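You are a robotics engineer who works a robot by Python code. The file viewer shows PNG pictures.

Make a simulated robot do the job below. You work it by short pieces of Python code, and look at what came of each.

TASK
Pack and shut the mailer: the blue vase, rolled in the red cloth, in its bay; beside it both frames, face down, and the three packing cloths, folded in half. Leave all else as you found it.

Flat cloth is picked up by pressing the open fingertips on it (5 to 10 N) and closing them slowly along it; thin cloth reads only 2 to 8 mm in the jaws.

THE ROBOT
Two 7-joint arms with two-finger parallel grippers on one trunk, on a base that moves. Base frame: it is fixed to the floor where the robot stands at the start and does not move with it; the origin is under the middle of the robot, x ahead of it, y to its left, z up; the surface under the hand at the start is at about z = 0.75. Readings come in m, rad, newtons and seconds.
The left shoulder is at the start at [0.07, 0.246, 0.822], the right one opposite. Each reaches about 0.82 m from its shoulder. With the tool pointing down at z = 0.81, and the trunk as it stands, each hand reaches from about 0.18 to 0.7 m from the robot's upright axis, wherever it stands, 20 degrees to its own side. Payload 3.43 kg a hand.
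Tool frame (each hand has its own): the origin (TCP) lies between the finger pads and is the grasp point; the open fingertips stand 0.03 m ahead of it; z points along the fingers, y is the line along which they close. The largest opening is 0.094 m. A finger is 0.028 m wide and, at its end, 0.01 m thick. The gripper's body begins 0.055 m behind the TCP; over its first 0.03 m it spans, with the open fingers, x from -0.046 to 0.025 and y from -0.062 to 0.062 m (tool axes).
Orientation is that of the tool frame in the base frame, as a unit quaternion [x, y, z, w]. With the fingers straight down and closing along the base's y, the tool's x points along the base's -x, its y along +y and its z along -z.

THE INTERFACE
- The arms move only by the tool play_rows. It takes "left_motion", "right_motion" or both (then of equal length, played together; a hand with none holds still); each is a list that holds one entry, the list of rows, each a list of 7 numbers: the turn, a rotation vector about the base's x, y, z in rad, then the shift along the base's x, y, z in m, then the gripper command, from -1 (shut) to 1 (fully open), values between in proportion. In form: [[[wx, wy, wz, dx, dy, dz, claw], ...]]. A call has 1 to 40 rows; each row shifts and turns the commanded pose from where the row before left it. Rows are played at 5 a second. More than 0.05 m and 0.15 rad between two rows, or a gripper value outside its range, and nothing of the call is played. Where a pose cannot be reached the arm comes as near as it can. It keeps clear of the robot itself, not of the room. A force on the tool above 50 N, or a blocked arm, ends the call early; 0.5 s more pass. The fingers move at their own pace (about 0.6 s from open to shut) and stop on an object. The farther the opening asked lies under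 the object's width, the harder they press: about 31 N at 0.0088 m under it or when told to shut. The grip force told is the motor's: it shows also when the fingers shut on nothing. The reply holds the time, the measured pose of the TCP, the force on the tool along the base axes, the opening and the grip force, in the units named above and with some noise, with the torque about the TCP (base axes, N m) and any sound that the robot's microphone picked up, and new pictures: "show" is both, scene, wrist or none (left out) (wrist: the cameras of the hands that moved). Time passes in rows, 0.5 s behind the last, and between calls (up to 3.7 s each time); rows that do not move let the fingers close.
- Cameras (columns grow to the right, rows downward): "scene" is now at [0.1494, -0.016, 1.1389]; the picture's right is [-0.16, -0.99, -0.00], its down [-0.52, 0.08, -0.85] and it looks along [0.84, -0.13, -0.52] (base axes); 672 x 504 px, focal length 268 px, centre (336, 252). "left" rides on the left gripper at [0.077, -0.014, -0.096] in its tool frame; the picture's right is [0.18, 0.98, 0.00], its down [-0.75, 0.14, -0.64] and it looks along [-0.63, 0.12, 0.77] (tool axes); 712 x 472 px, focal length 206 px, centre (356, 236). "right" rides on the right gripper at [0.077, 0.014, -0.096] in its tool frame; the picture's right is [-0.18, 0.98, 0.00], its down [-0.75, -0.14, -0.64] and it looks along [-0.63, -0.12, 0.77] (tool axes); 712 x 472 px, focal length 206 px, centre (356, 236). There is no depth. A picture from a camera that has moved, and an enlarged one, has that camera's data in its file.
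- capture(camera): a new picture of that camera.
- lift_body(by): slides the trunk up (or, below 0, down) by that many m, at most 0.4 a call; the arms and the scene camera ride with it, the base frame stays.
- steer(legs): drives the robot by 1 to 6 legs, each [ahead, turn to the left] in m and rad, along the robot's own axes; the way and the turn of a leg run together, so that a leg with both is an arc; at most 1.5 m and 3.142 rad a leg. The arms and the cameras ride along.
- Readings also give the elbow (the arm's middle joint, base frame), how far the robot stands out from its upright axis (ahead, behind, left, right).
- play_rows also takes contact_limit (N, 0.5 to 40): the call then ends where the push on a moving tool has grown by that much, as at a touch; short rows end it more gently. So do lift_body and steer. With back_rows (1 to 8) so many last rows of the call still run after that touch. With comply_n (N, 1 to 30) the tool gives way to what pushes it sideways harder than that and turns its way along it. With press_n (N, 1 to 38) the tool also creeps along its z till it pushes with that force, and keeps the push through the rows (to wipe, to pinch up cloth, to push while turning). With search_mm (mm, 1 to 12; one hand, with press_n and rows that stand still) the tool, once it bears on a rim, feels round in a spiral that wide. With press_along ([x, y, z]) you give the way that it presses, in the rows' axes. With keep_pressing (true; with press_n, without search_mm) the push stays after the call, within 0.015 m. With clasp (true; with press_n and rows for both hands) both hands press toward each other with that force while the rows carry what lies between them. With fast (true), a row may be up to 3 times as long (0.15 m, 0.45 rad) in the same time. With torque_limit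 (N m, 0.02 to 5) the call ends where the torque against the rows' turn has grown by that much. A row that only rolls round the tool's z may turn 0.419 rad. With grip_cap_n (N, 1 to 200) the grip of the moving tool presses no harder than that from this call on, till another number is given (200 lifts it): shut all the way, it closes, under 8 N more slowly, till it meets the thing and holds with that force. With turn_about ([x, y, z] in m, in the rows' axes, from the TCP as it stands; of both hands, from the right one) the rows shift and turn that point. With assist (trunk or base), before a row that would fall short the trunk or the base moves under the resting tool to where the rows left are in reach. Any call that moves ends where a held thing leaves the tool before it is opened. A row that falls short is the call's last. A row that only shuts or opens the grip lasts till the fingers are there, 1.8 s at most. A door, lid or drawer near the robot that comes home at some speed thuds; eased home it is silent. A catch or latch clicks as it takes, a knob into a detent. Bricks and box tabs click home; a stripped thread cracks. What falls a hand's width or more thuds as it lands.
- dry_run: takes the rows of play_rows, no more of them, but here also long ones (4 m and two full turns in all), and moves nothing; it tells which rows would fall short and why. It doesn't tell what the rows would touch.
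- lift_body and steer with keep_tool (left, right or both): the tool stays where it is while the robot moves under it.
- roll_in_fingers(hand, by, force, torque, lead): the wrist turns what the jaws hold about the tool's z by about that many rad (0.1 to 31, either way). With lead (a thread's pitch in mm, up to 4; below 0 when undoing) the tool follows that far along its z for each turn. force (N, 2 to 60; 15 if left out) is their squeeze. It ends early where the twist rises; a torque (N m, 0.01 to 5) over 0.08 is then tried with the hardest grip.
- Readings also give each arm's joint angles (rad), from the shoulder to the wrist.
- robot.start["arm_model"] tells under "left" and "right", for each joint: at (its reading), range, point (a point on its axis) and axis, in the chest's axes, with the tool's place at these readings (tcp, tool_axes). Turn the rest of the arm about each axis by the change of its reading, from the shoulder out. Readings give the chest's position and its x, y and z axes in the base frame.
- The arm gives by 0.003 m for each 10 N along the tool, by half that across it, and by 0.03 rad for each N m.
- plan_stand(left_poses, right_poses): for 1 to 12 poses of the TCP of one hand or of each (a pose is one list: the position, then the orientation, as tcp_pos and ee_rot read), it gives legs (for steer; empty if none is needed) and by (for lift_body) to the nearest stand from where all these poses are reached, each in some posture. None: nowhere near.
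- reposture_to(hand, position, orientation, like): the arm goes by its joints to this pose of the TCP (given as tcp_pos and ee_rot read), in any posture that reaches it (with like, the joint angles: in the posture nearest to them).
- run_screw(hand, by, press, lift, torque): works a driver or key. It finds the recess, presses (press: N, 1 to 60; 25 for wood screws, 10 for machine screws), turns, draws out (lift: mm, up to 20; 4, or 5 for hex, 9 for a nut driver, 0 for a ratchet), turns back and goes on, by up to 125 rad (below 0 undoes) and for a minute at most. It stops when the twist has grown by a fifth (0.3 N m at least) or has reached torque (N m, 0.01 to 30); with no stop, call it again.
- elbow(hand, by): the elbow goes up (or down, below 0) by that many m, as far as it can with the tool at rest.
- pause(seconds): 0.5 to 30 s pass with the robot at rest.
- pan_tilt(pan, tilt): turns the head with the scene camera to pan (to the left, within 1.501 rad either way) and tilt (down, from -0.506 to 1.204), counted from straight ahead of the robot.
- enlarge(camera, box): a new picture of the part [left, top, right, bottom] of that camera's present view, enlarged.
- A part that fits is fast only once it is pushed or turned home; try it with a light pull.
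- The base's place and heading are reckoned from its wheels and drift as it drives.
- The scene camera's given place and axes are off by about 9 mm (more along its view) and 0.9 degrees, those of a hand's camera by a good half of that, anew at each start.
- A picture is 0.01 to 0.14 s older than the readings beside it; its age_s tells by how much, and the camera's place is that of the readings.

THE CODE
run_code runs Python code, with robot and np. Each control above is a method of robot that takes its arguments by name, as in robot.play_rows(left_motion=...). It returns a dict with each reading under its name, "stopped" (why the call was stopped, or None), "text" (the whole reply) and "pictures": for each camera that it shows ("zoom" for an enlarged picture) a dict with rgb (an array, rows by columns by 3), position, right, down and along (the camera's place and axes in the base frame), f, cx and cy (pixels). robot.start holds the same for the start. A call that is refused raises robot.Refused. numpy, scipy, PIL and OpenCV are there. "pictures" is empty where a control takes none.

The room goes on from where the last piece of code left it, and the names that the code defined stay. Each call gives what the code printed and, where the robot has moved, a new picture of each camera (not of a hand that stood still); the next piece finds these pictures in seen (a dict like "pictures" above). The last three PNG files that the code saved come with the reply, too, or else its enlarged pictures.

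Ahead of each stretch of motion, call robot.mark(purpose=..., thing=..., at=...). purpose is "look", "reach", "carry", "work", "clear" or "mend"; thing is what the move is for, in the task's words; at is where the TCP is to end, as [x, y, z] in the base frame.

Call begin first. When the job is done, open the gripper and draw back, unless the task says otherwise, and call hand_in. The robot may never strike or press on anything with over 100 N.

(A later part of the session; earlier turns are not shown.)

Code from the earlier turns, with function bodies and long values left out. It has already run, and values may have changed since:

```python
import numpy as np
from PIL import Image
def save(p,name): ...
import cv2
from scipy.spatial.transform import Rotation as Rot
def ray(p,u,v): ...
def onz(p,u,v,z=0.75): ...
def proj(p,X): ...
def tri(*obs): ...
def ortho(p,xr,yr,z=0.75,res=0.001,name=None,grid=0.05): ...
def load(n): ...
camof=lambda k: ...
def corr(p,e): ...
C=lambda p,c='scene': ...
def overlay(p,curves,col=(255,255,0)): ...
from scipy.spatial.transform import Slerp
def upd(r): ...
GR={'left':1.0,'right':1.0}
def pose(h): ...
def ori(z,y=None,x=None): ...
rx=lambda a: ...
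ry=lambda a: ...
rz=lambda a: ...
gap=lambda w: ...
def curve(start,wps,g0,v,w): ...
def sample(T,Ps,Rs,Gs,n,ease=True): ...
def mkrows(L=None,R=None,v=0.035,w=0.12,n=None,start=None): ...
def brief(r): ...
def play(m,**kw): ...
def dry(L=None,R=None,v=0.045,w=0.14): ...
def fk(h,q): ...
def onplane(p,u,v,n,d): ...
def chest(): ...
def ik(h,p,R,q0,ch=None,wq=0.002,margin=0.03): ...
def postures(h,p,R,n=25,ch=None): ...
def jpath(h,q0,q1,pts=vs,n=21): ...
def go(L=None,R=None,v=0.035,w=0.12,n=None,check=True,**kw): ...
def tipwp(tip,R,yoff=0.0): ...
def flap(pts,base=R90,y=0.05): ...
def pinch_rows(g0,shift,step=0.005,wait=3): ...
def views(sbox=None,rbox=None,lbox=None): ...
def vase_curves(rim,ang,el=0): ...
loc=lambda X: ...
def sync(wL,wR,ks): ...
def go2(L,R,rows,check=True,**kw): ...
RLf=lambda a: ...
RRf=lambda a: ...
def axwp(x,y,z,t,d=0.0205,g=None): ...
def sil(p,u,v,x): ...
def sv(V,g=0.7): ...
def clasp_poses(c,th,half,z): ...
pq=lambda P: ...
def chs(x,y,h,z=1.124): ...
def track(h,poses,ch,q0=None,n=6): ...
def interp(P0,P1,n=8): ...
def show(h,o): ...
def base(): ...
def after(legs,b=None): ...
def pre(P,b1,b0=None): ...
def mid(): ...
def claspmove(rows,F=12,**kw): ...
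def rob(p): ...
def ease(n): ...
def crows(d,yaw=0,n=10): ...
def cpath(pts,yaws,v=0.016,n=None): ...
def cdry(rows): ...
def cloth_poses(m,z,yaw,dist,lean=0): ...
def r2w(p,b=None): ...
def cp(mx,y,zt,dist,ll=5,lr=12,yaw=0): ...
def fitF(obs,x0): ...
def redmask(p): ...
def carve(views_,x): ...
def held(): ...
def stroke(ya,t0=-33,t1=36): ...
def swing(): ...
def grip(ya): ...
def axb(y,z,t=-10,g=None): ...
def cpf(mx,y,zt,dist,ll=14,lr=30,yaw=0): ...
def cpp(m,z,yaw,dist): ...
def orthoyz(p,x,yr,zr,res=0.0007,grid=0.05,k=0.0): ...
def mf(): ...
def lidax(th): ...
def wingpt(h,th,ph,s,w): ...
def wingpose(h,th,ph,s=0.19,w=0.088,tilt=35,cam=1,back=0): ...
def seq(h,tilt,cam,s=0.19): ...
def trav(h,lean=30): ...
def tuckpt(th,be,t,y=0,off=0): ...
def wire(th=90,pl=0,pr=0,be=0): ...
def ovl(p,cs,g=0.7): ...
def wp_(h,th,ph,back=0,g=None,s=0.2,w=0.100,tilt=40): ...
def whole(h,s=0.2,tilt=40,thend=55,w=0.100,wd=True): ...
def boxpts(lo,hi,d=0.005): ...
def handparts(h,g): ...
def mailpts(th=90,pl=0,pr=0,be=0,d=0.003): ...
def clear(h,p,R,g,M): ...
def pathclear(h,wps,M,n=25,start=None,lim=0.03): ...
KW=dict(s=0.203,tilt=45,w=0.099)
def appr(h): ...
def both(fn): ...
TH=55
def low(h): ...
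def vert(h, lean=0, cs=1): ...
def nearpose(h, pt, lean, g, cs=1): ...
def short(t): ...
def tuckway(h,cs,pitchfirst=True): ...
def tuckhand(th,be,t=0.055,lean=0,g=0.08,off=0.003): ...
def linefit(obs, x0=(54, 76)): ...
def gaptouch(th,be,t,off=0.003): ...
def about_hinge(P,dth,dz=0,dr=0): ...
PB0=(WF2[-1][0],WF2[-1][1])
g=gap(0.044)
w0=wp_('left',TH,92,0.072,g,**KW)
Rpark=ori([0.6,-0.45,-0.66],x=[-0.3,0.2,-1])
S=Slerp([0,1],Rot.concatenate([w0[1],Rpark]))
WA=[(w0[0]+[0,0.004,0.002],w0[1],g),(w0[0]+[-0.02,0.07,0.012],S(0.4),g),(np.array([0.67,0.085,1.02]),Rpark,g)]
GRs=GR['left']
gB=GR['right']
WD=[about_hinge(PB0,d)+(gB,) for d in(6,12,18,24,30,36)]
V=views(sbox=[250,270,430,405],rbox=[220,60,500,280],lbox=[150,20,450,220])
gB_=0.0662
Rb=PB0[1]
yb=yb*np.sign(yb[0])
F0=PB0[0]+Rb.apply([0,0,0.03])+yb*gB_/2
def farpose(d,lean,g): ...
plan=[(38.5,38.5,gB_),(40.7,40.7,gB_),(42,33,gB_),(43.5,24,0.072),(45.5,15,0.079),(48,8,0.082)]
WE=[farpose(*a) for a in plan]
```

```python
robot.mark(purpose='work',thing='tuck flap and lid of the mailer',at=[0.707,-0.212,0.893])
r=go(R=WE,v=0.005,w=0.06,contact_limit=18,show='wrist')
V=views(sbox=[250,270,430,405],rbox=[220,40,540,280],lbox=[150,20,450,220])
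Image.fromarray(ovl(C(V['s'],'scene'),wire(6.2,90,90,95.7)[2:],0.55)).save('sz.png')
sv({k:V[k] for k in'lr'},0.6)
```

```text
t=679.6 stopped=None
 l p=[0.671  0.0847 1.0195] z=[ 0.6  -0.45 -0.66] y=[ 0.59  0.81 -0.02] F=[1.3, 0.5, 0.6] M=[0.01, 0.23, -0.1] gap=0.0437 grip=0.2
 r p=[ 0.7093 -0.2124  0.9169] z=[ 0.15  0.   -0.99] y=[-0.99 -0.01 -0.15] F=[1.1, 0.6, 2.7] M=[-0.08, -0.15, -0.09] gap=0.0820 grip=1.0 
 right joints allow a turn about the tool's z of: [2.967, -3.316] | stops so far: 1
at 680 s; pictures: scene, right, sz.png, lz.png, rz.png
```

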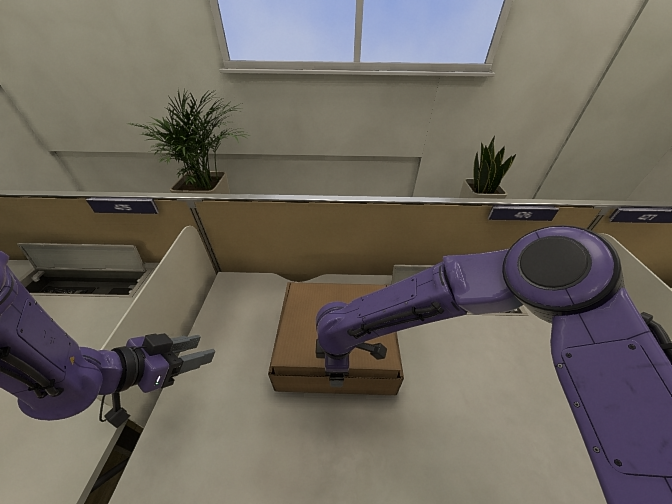

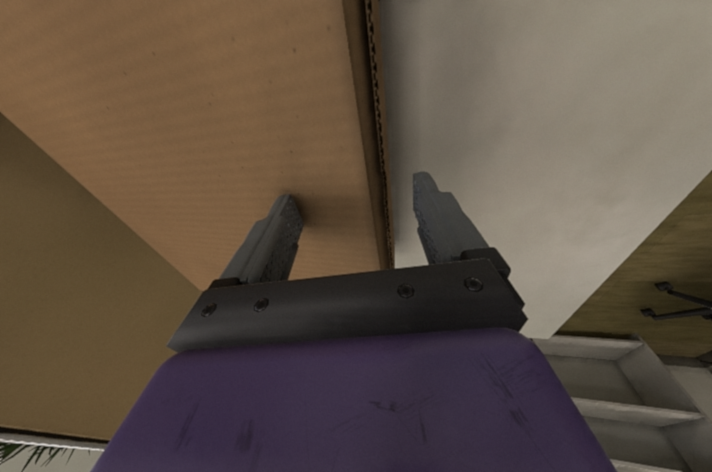

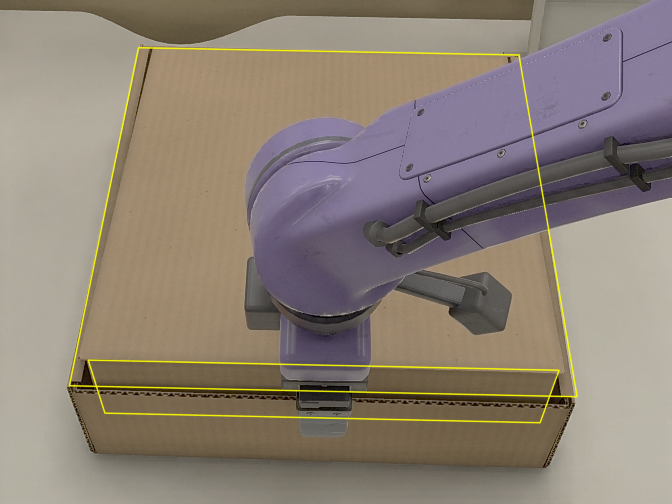

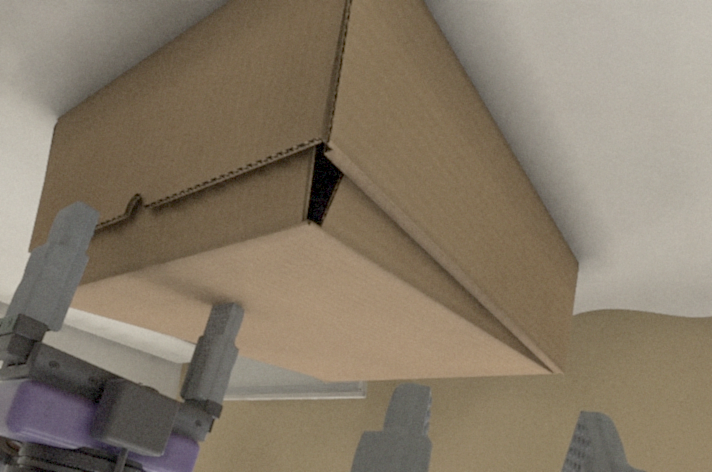

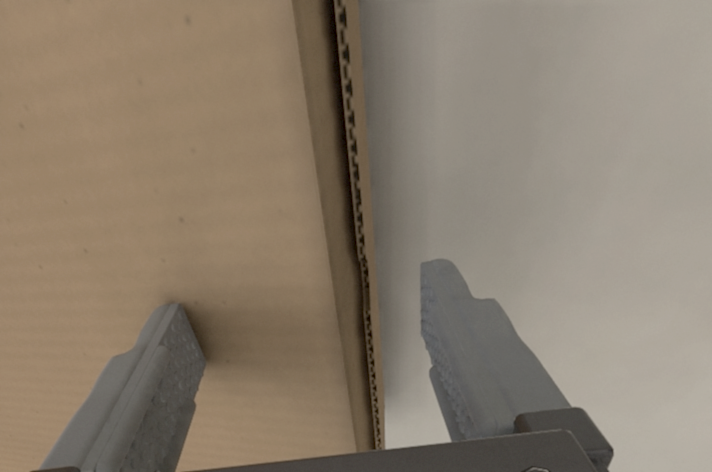

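```python
WG=[farpose(51,5,0.082),farpose(54,3,0.082),farpose(56,2,0.082)]
print([w[0].round(4) for w in WG])
r=go(R=WG,v=0.0025,w=0.06,contact_limit=14,show='wrist')
V=views(sbox=[250,270,430,405],rbox=[220,40,540,280],lbox=[150,20,450,220])
sv(V,0.6)
```

```text
[array([ 0.7082, -0.2118,  0.9063]), array([ 0.7085, -0.2118,  0.8949]), array([ 0.709 , -0.2118,  0.887 ])]
t=682.9 stopped=None
 l p=[0.6705 0.0846 1.0198] z=[ 0.6  -0.45 -0.66] y=[ 0.59  0.81 -0.02] F=[1.6, 0.6, 0.1] M=[-0.04, 0.21, -0.14] gap=0.0437 grip=0.0
 r p=[ 0.7086 -0.2116  0.8874] z=[ 0.04 -0.   -1.  ] y=[-1.   -0.01 -0.04] F=[-1.1, -0.6, 4.3] M=[-0.02, -0.32, -0.02] gap=0.0817 grip=0.1 
 right joints allow a turn about the tool's z of: [3.142, -3.142] | stops so far: 1
at 683 s; pictures: scene, right, sz.png, rz.png, lz.png
```

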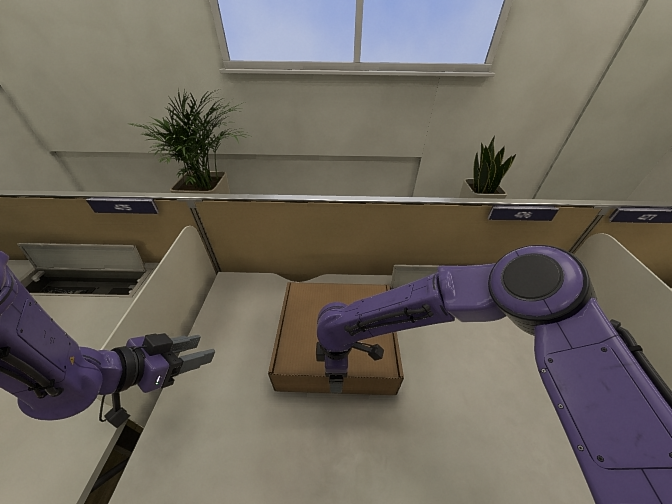

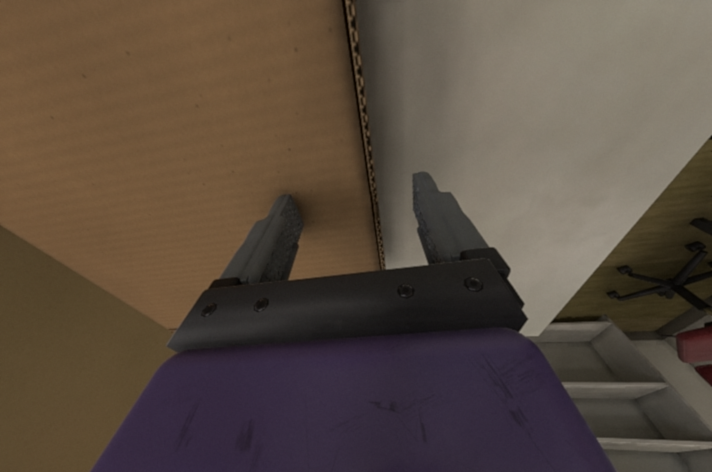

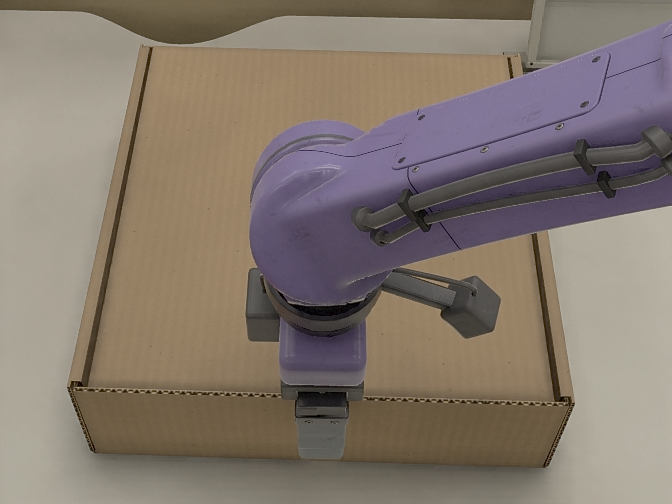

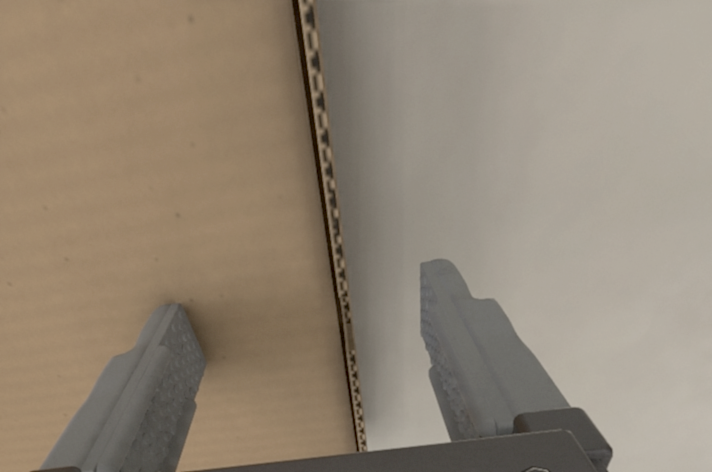

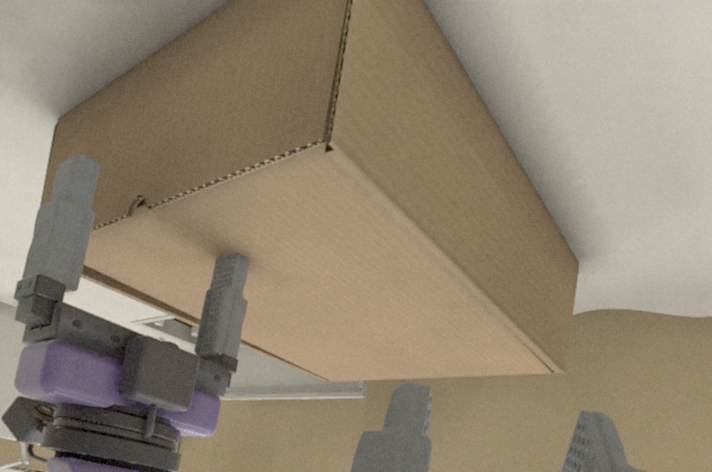

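```python
robot.mark(purpose='clear',thing='mailer',at=[0.66,-0.48,1.02])
p,R=pose('right');Rr=Rot.from_rotvec([0.35,0,0])*R
r=go(R=[(p+[-0.002,0,0.035],R,1),(p+[-0.02,-0.08,0.10],None,1),(np.array([0.66,-0.48,1.02]),Rr,1)],L=[(pose('left')[0]+[-0.0,0,0.0],None,1)],v=0.03,show='wrist')
V=views(sbox=[250,270,430,405],rbox=[150,0,560,280],lbox=[150,20,450,220])
Image.fromarray(ovl(C(V['s'],'scene'),wire(0,90,90,90)[3:],0.7)).save('sz.png')
sv({k:V[k] for k in'lr'},0.7)
```

```text
t=686.2 stopped=None
 l p=[0.6713 0.0846 1.0195] z=[ 0.6  -0.45 -0.66] y=[ 0.59  0.81 -0.02] F=[0.8, 0.5, 0.1] M=[-0.02, 0.12, -0.1] gap=0.0920 grip=0.1
 r p=[ 0.6601 -0.4792  1.0179] z=[ 0.03  0.34 -0.94] y=[-1.    0.   -0.03] F=[0.1, -0.5, 0.8] M=[-0.03, -0.01, 0.04] gap=0.0938 grip=0.0 
 left joints allow a turn about the tool's z of: [2.967, -2.967] | right joints allow a turn about the tool's z of: [5.411, -2.443] | stops so far: 1
at 686 s; pictures: scene, right, left, sz.png, lz.png, rz.png
```

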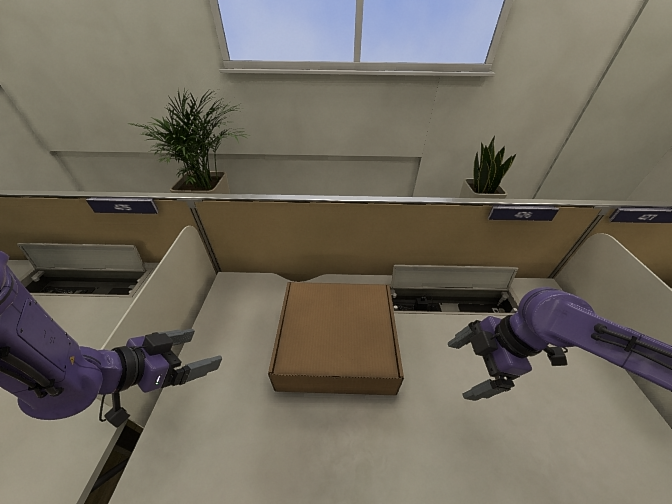

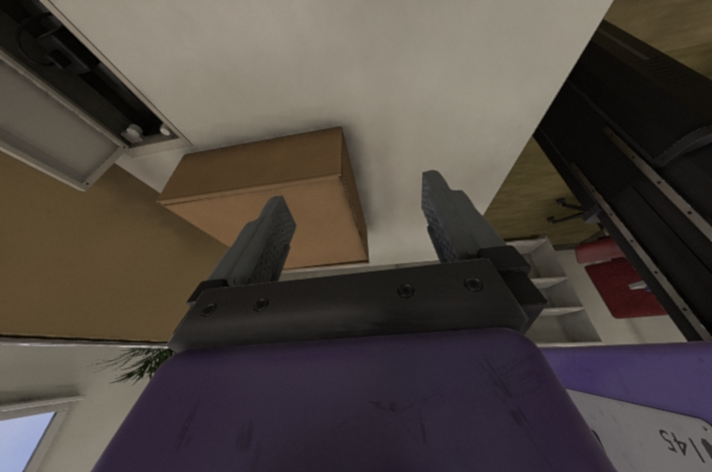

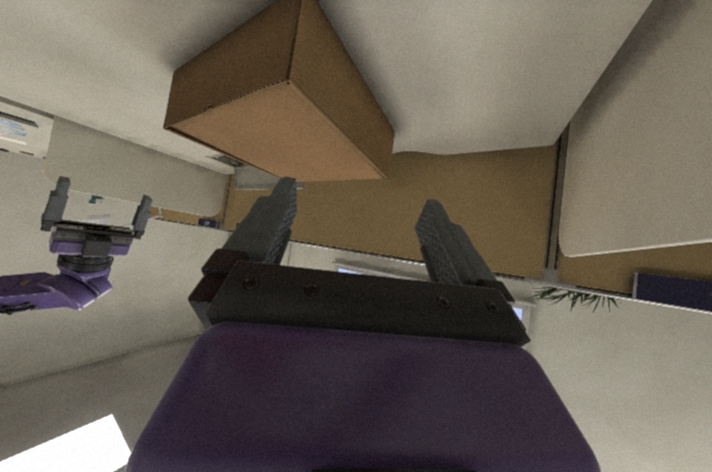

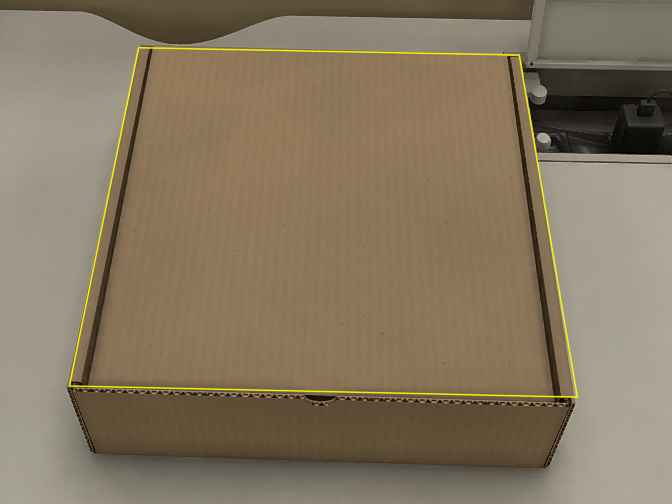

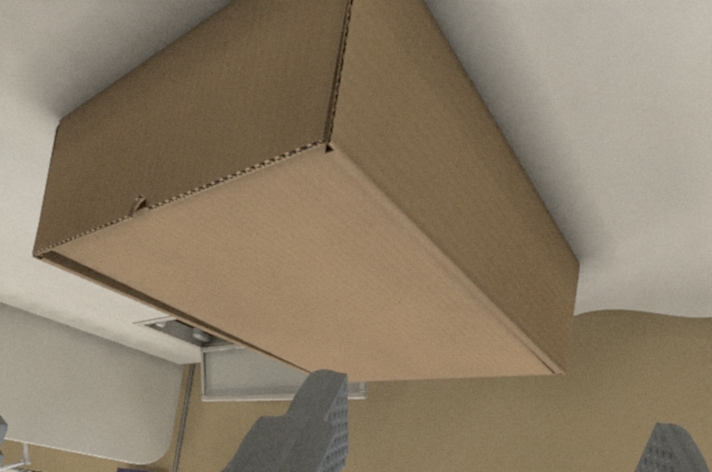

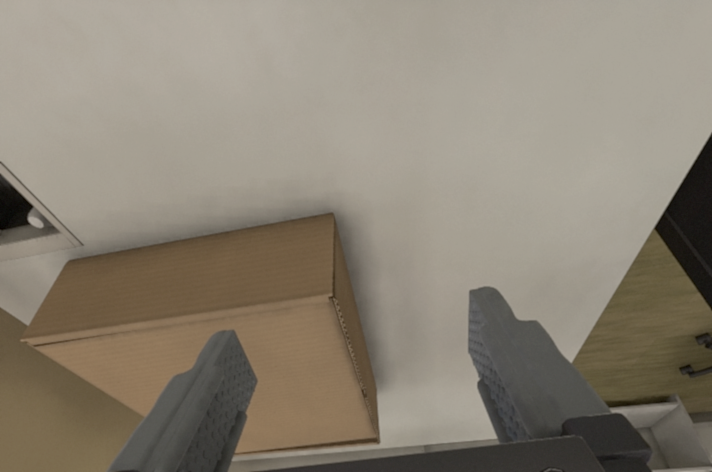

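```python
a=np.asarray(V['s']['rgb']).astype(float)
r=upd(robot.pause(seconds=4));print(r['stopped'],[l for l in r['text'].split('\n') if 'heard' in l])
V3=views(sbox=[250,270,430,405]);b_=np.asarray(V3['s']['rgb']).astype(float)
print(np.abs(cv2.GaussianBlur(a,(5,5),0)-cv2.GaussianBlur(b_,(5,5),0)).max())
sv(V3,0.7)
Image.fromarray(np.asarray(robot.start['pictures']['scene']['rgb'])).save('start.png')
```

```text
None []
14.95703125
at 690 s; pictures: scene, sz.png, start.png
```

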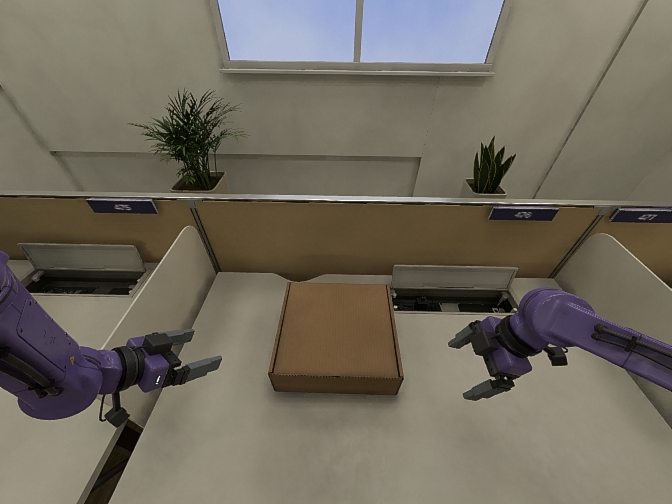

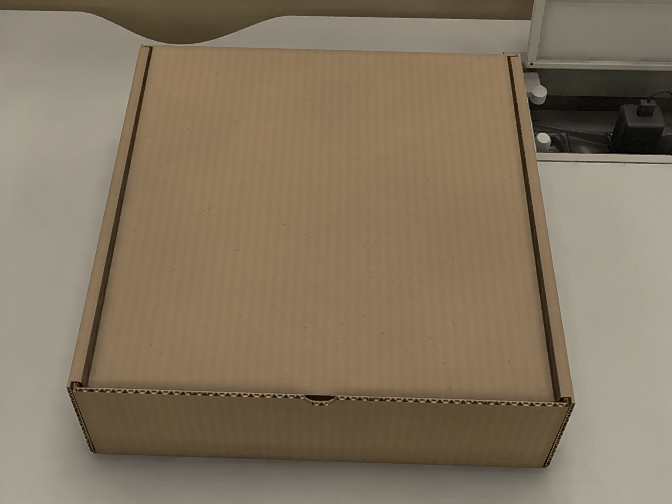

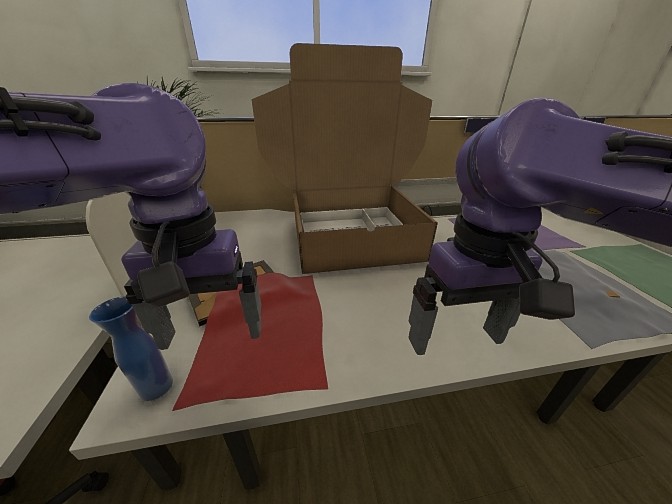

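Request:
hand_in()

```text
Handed in.
```

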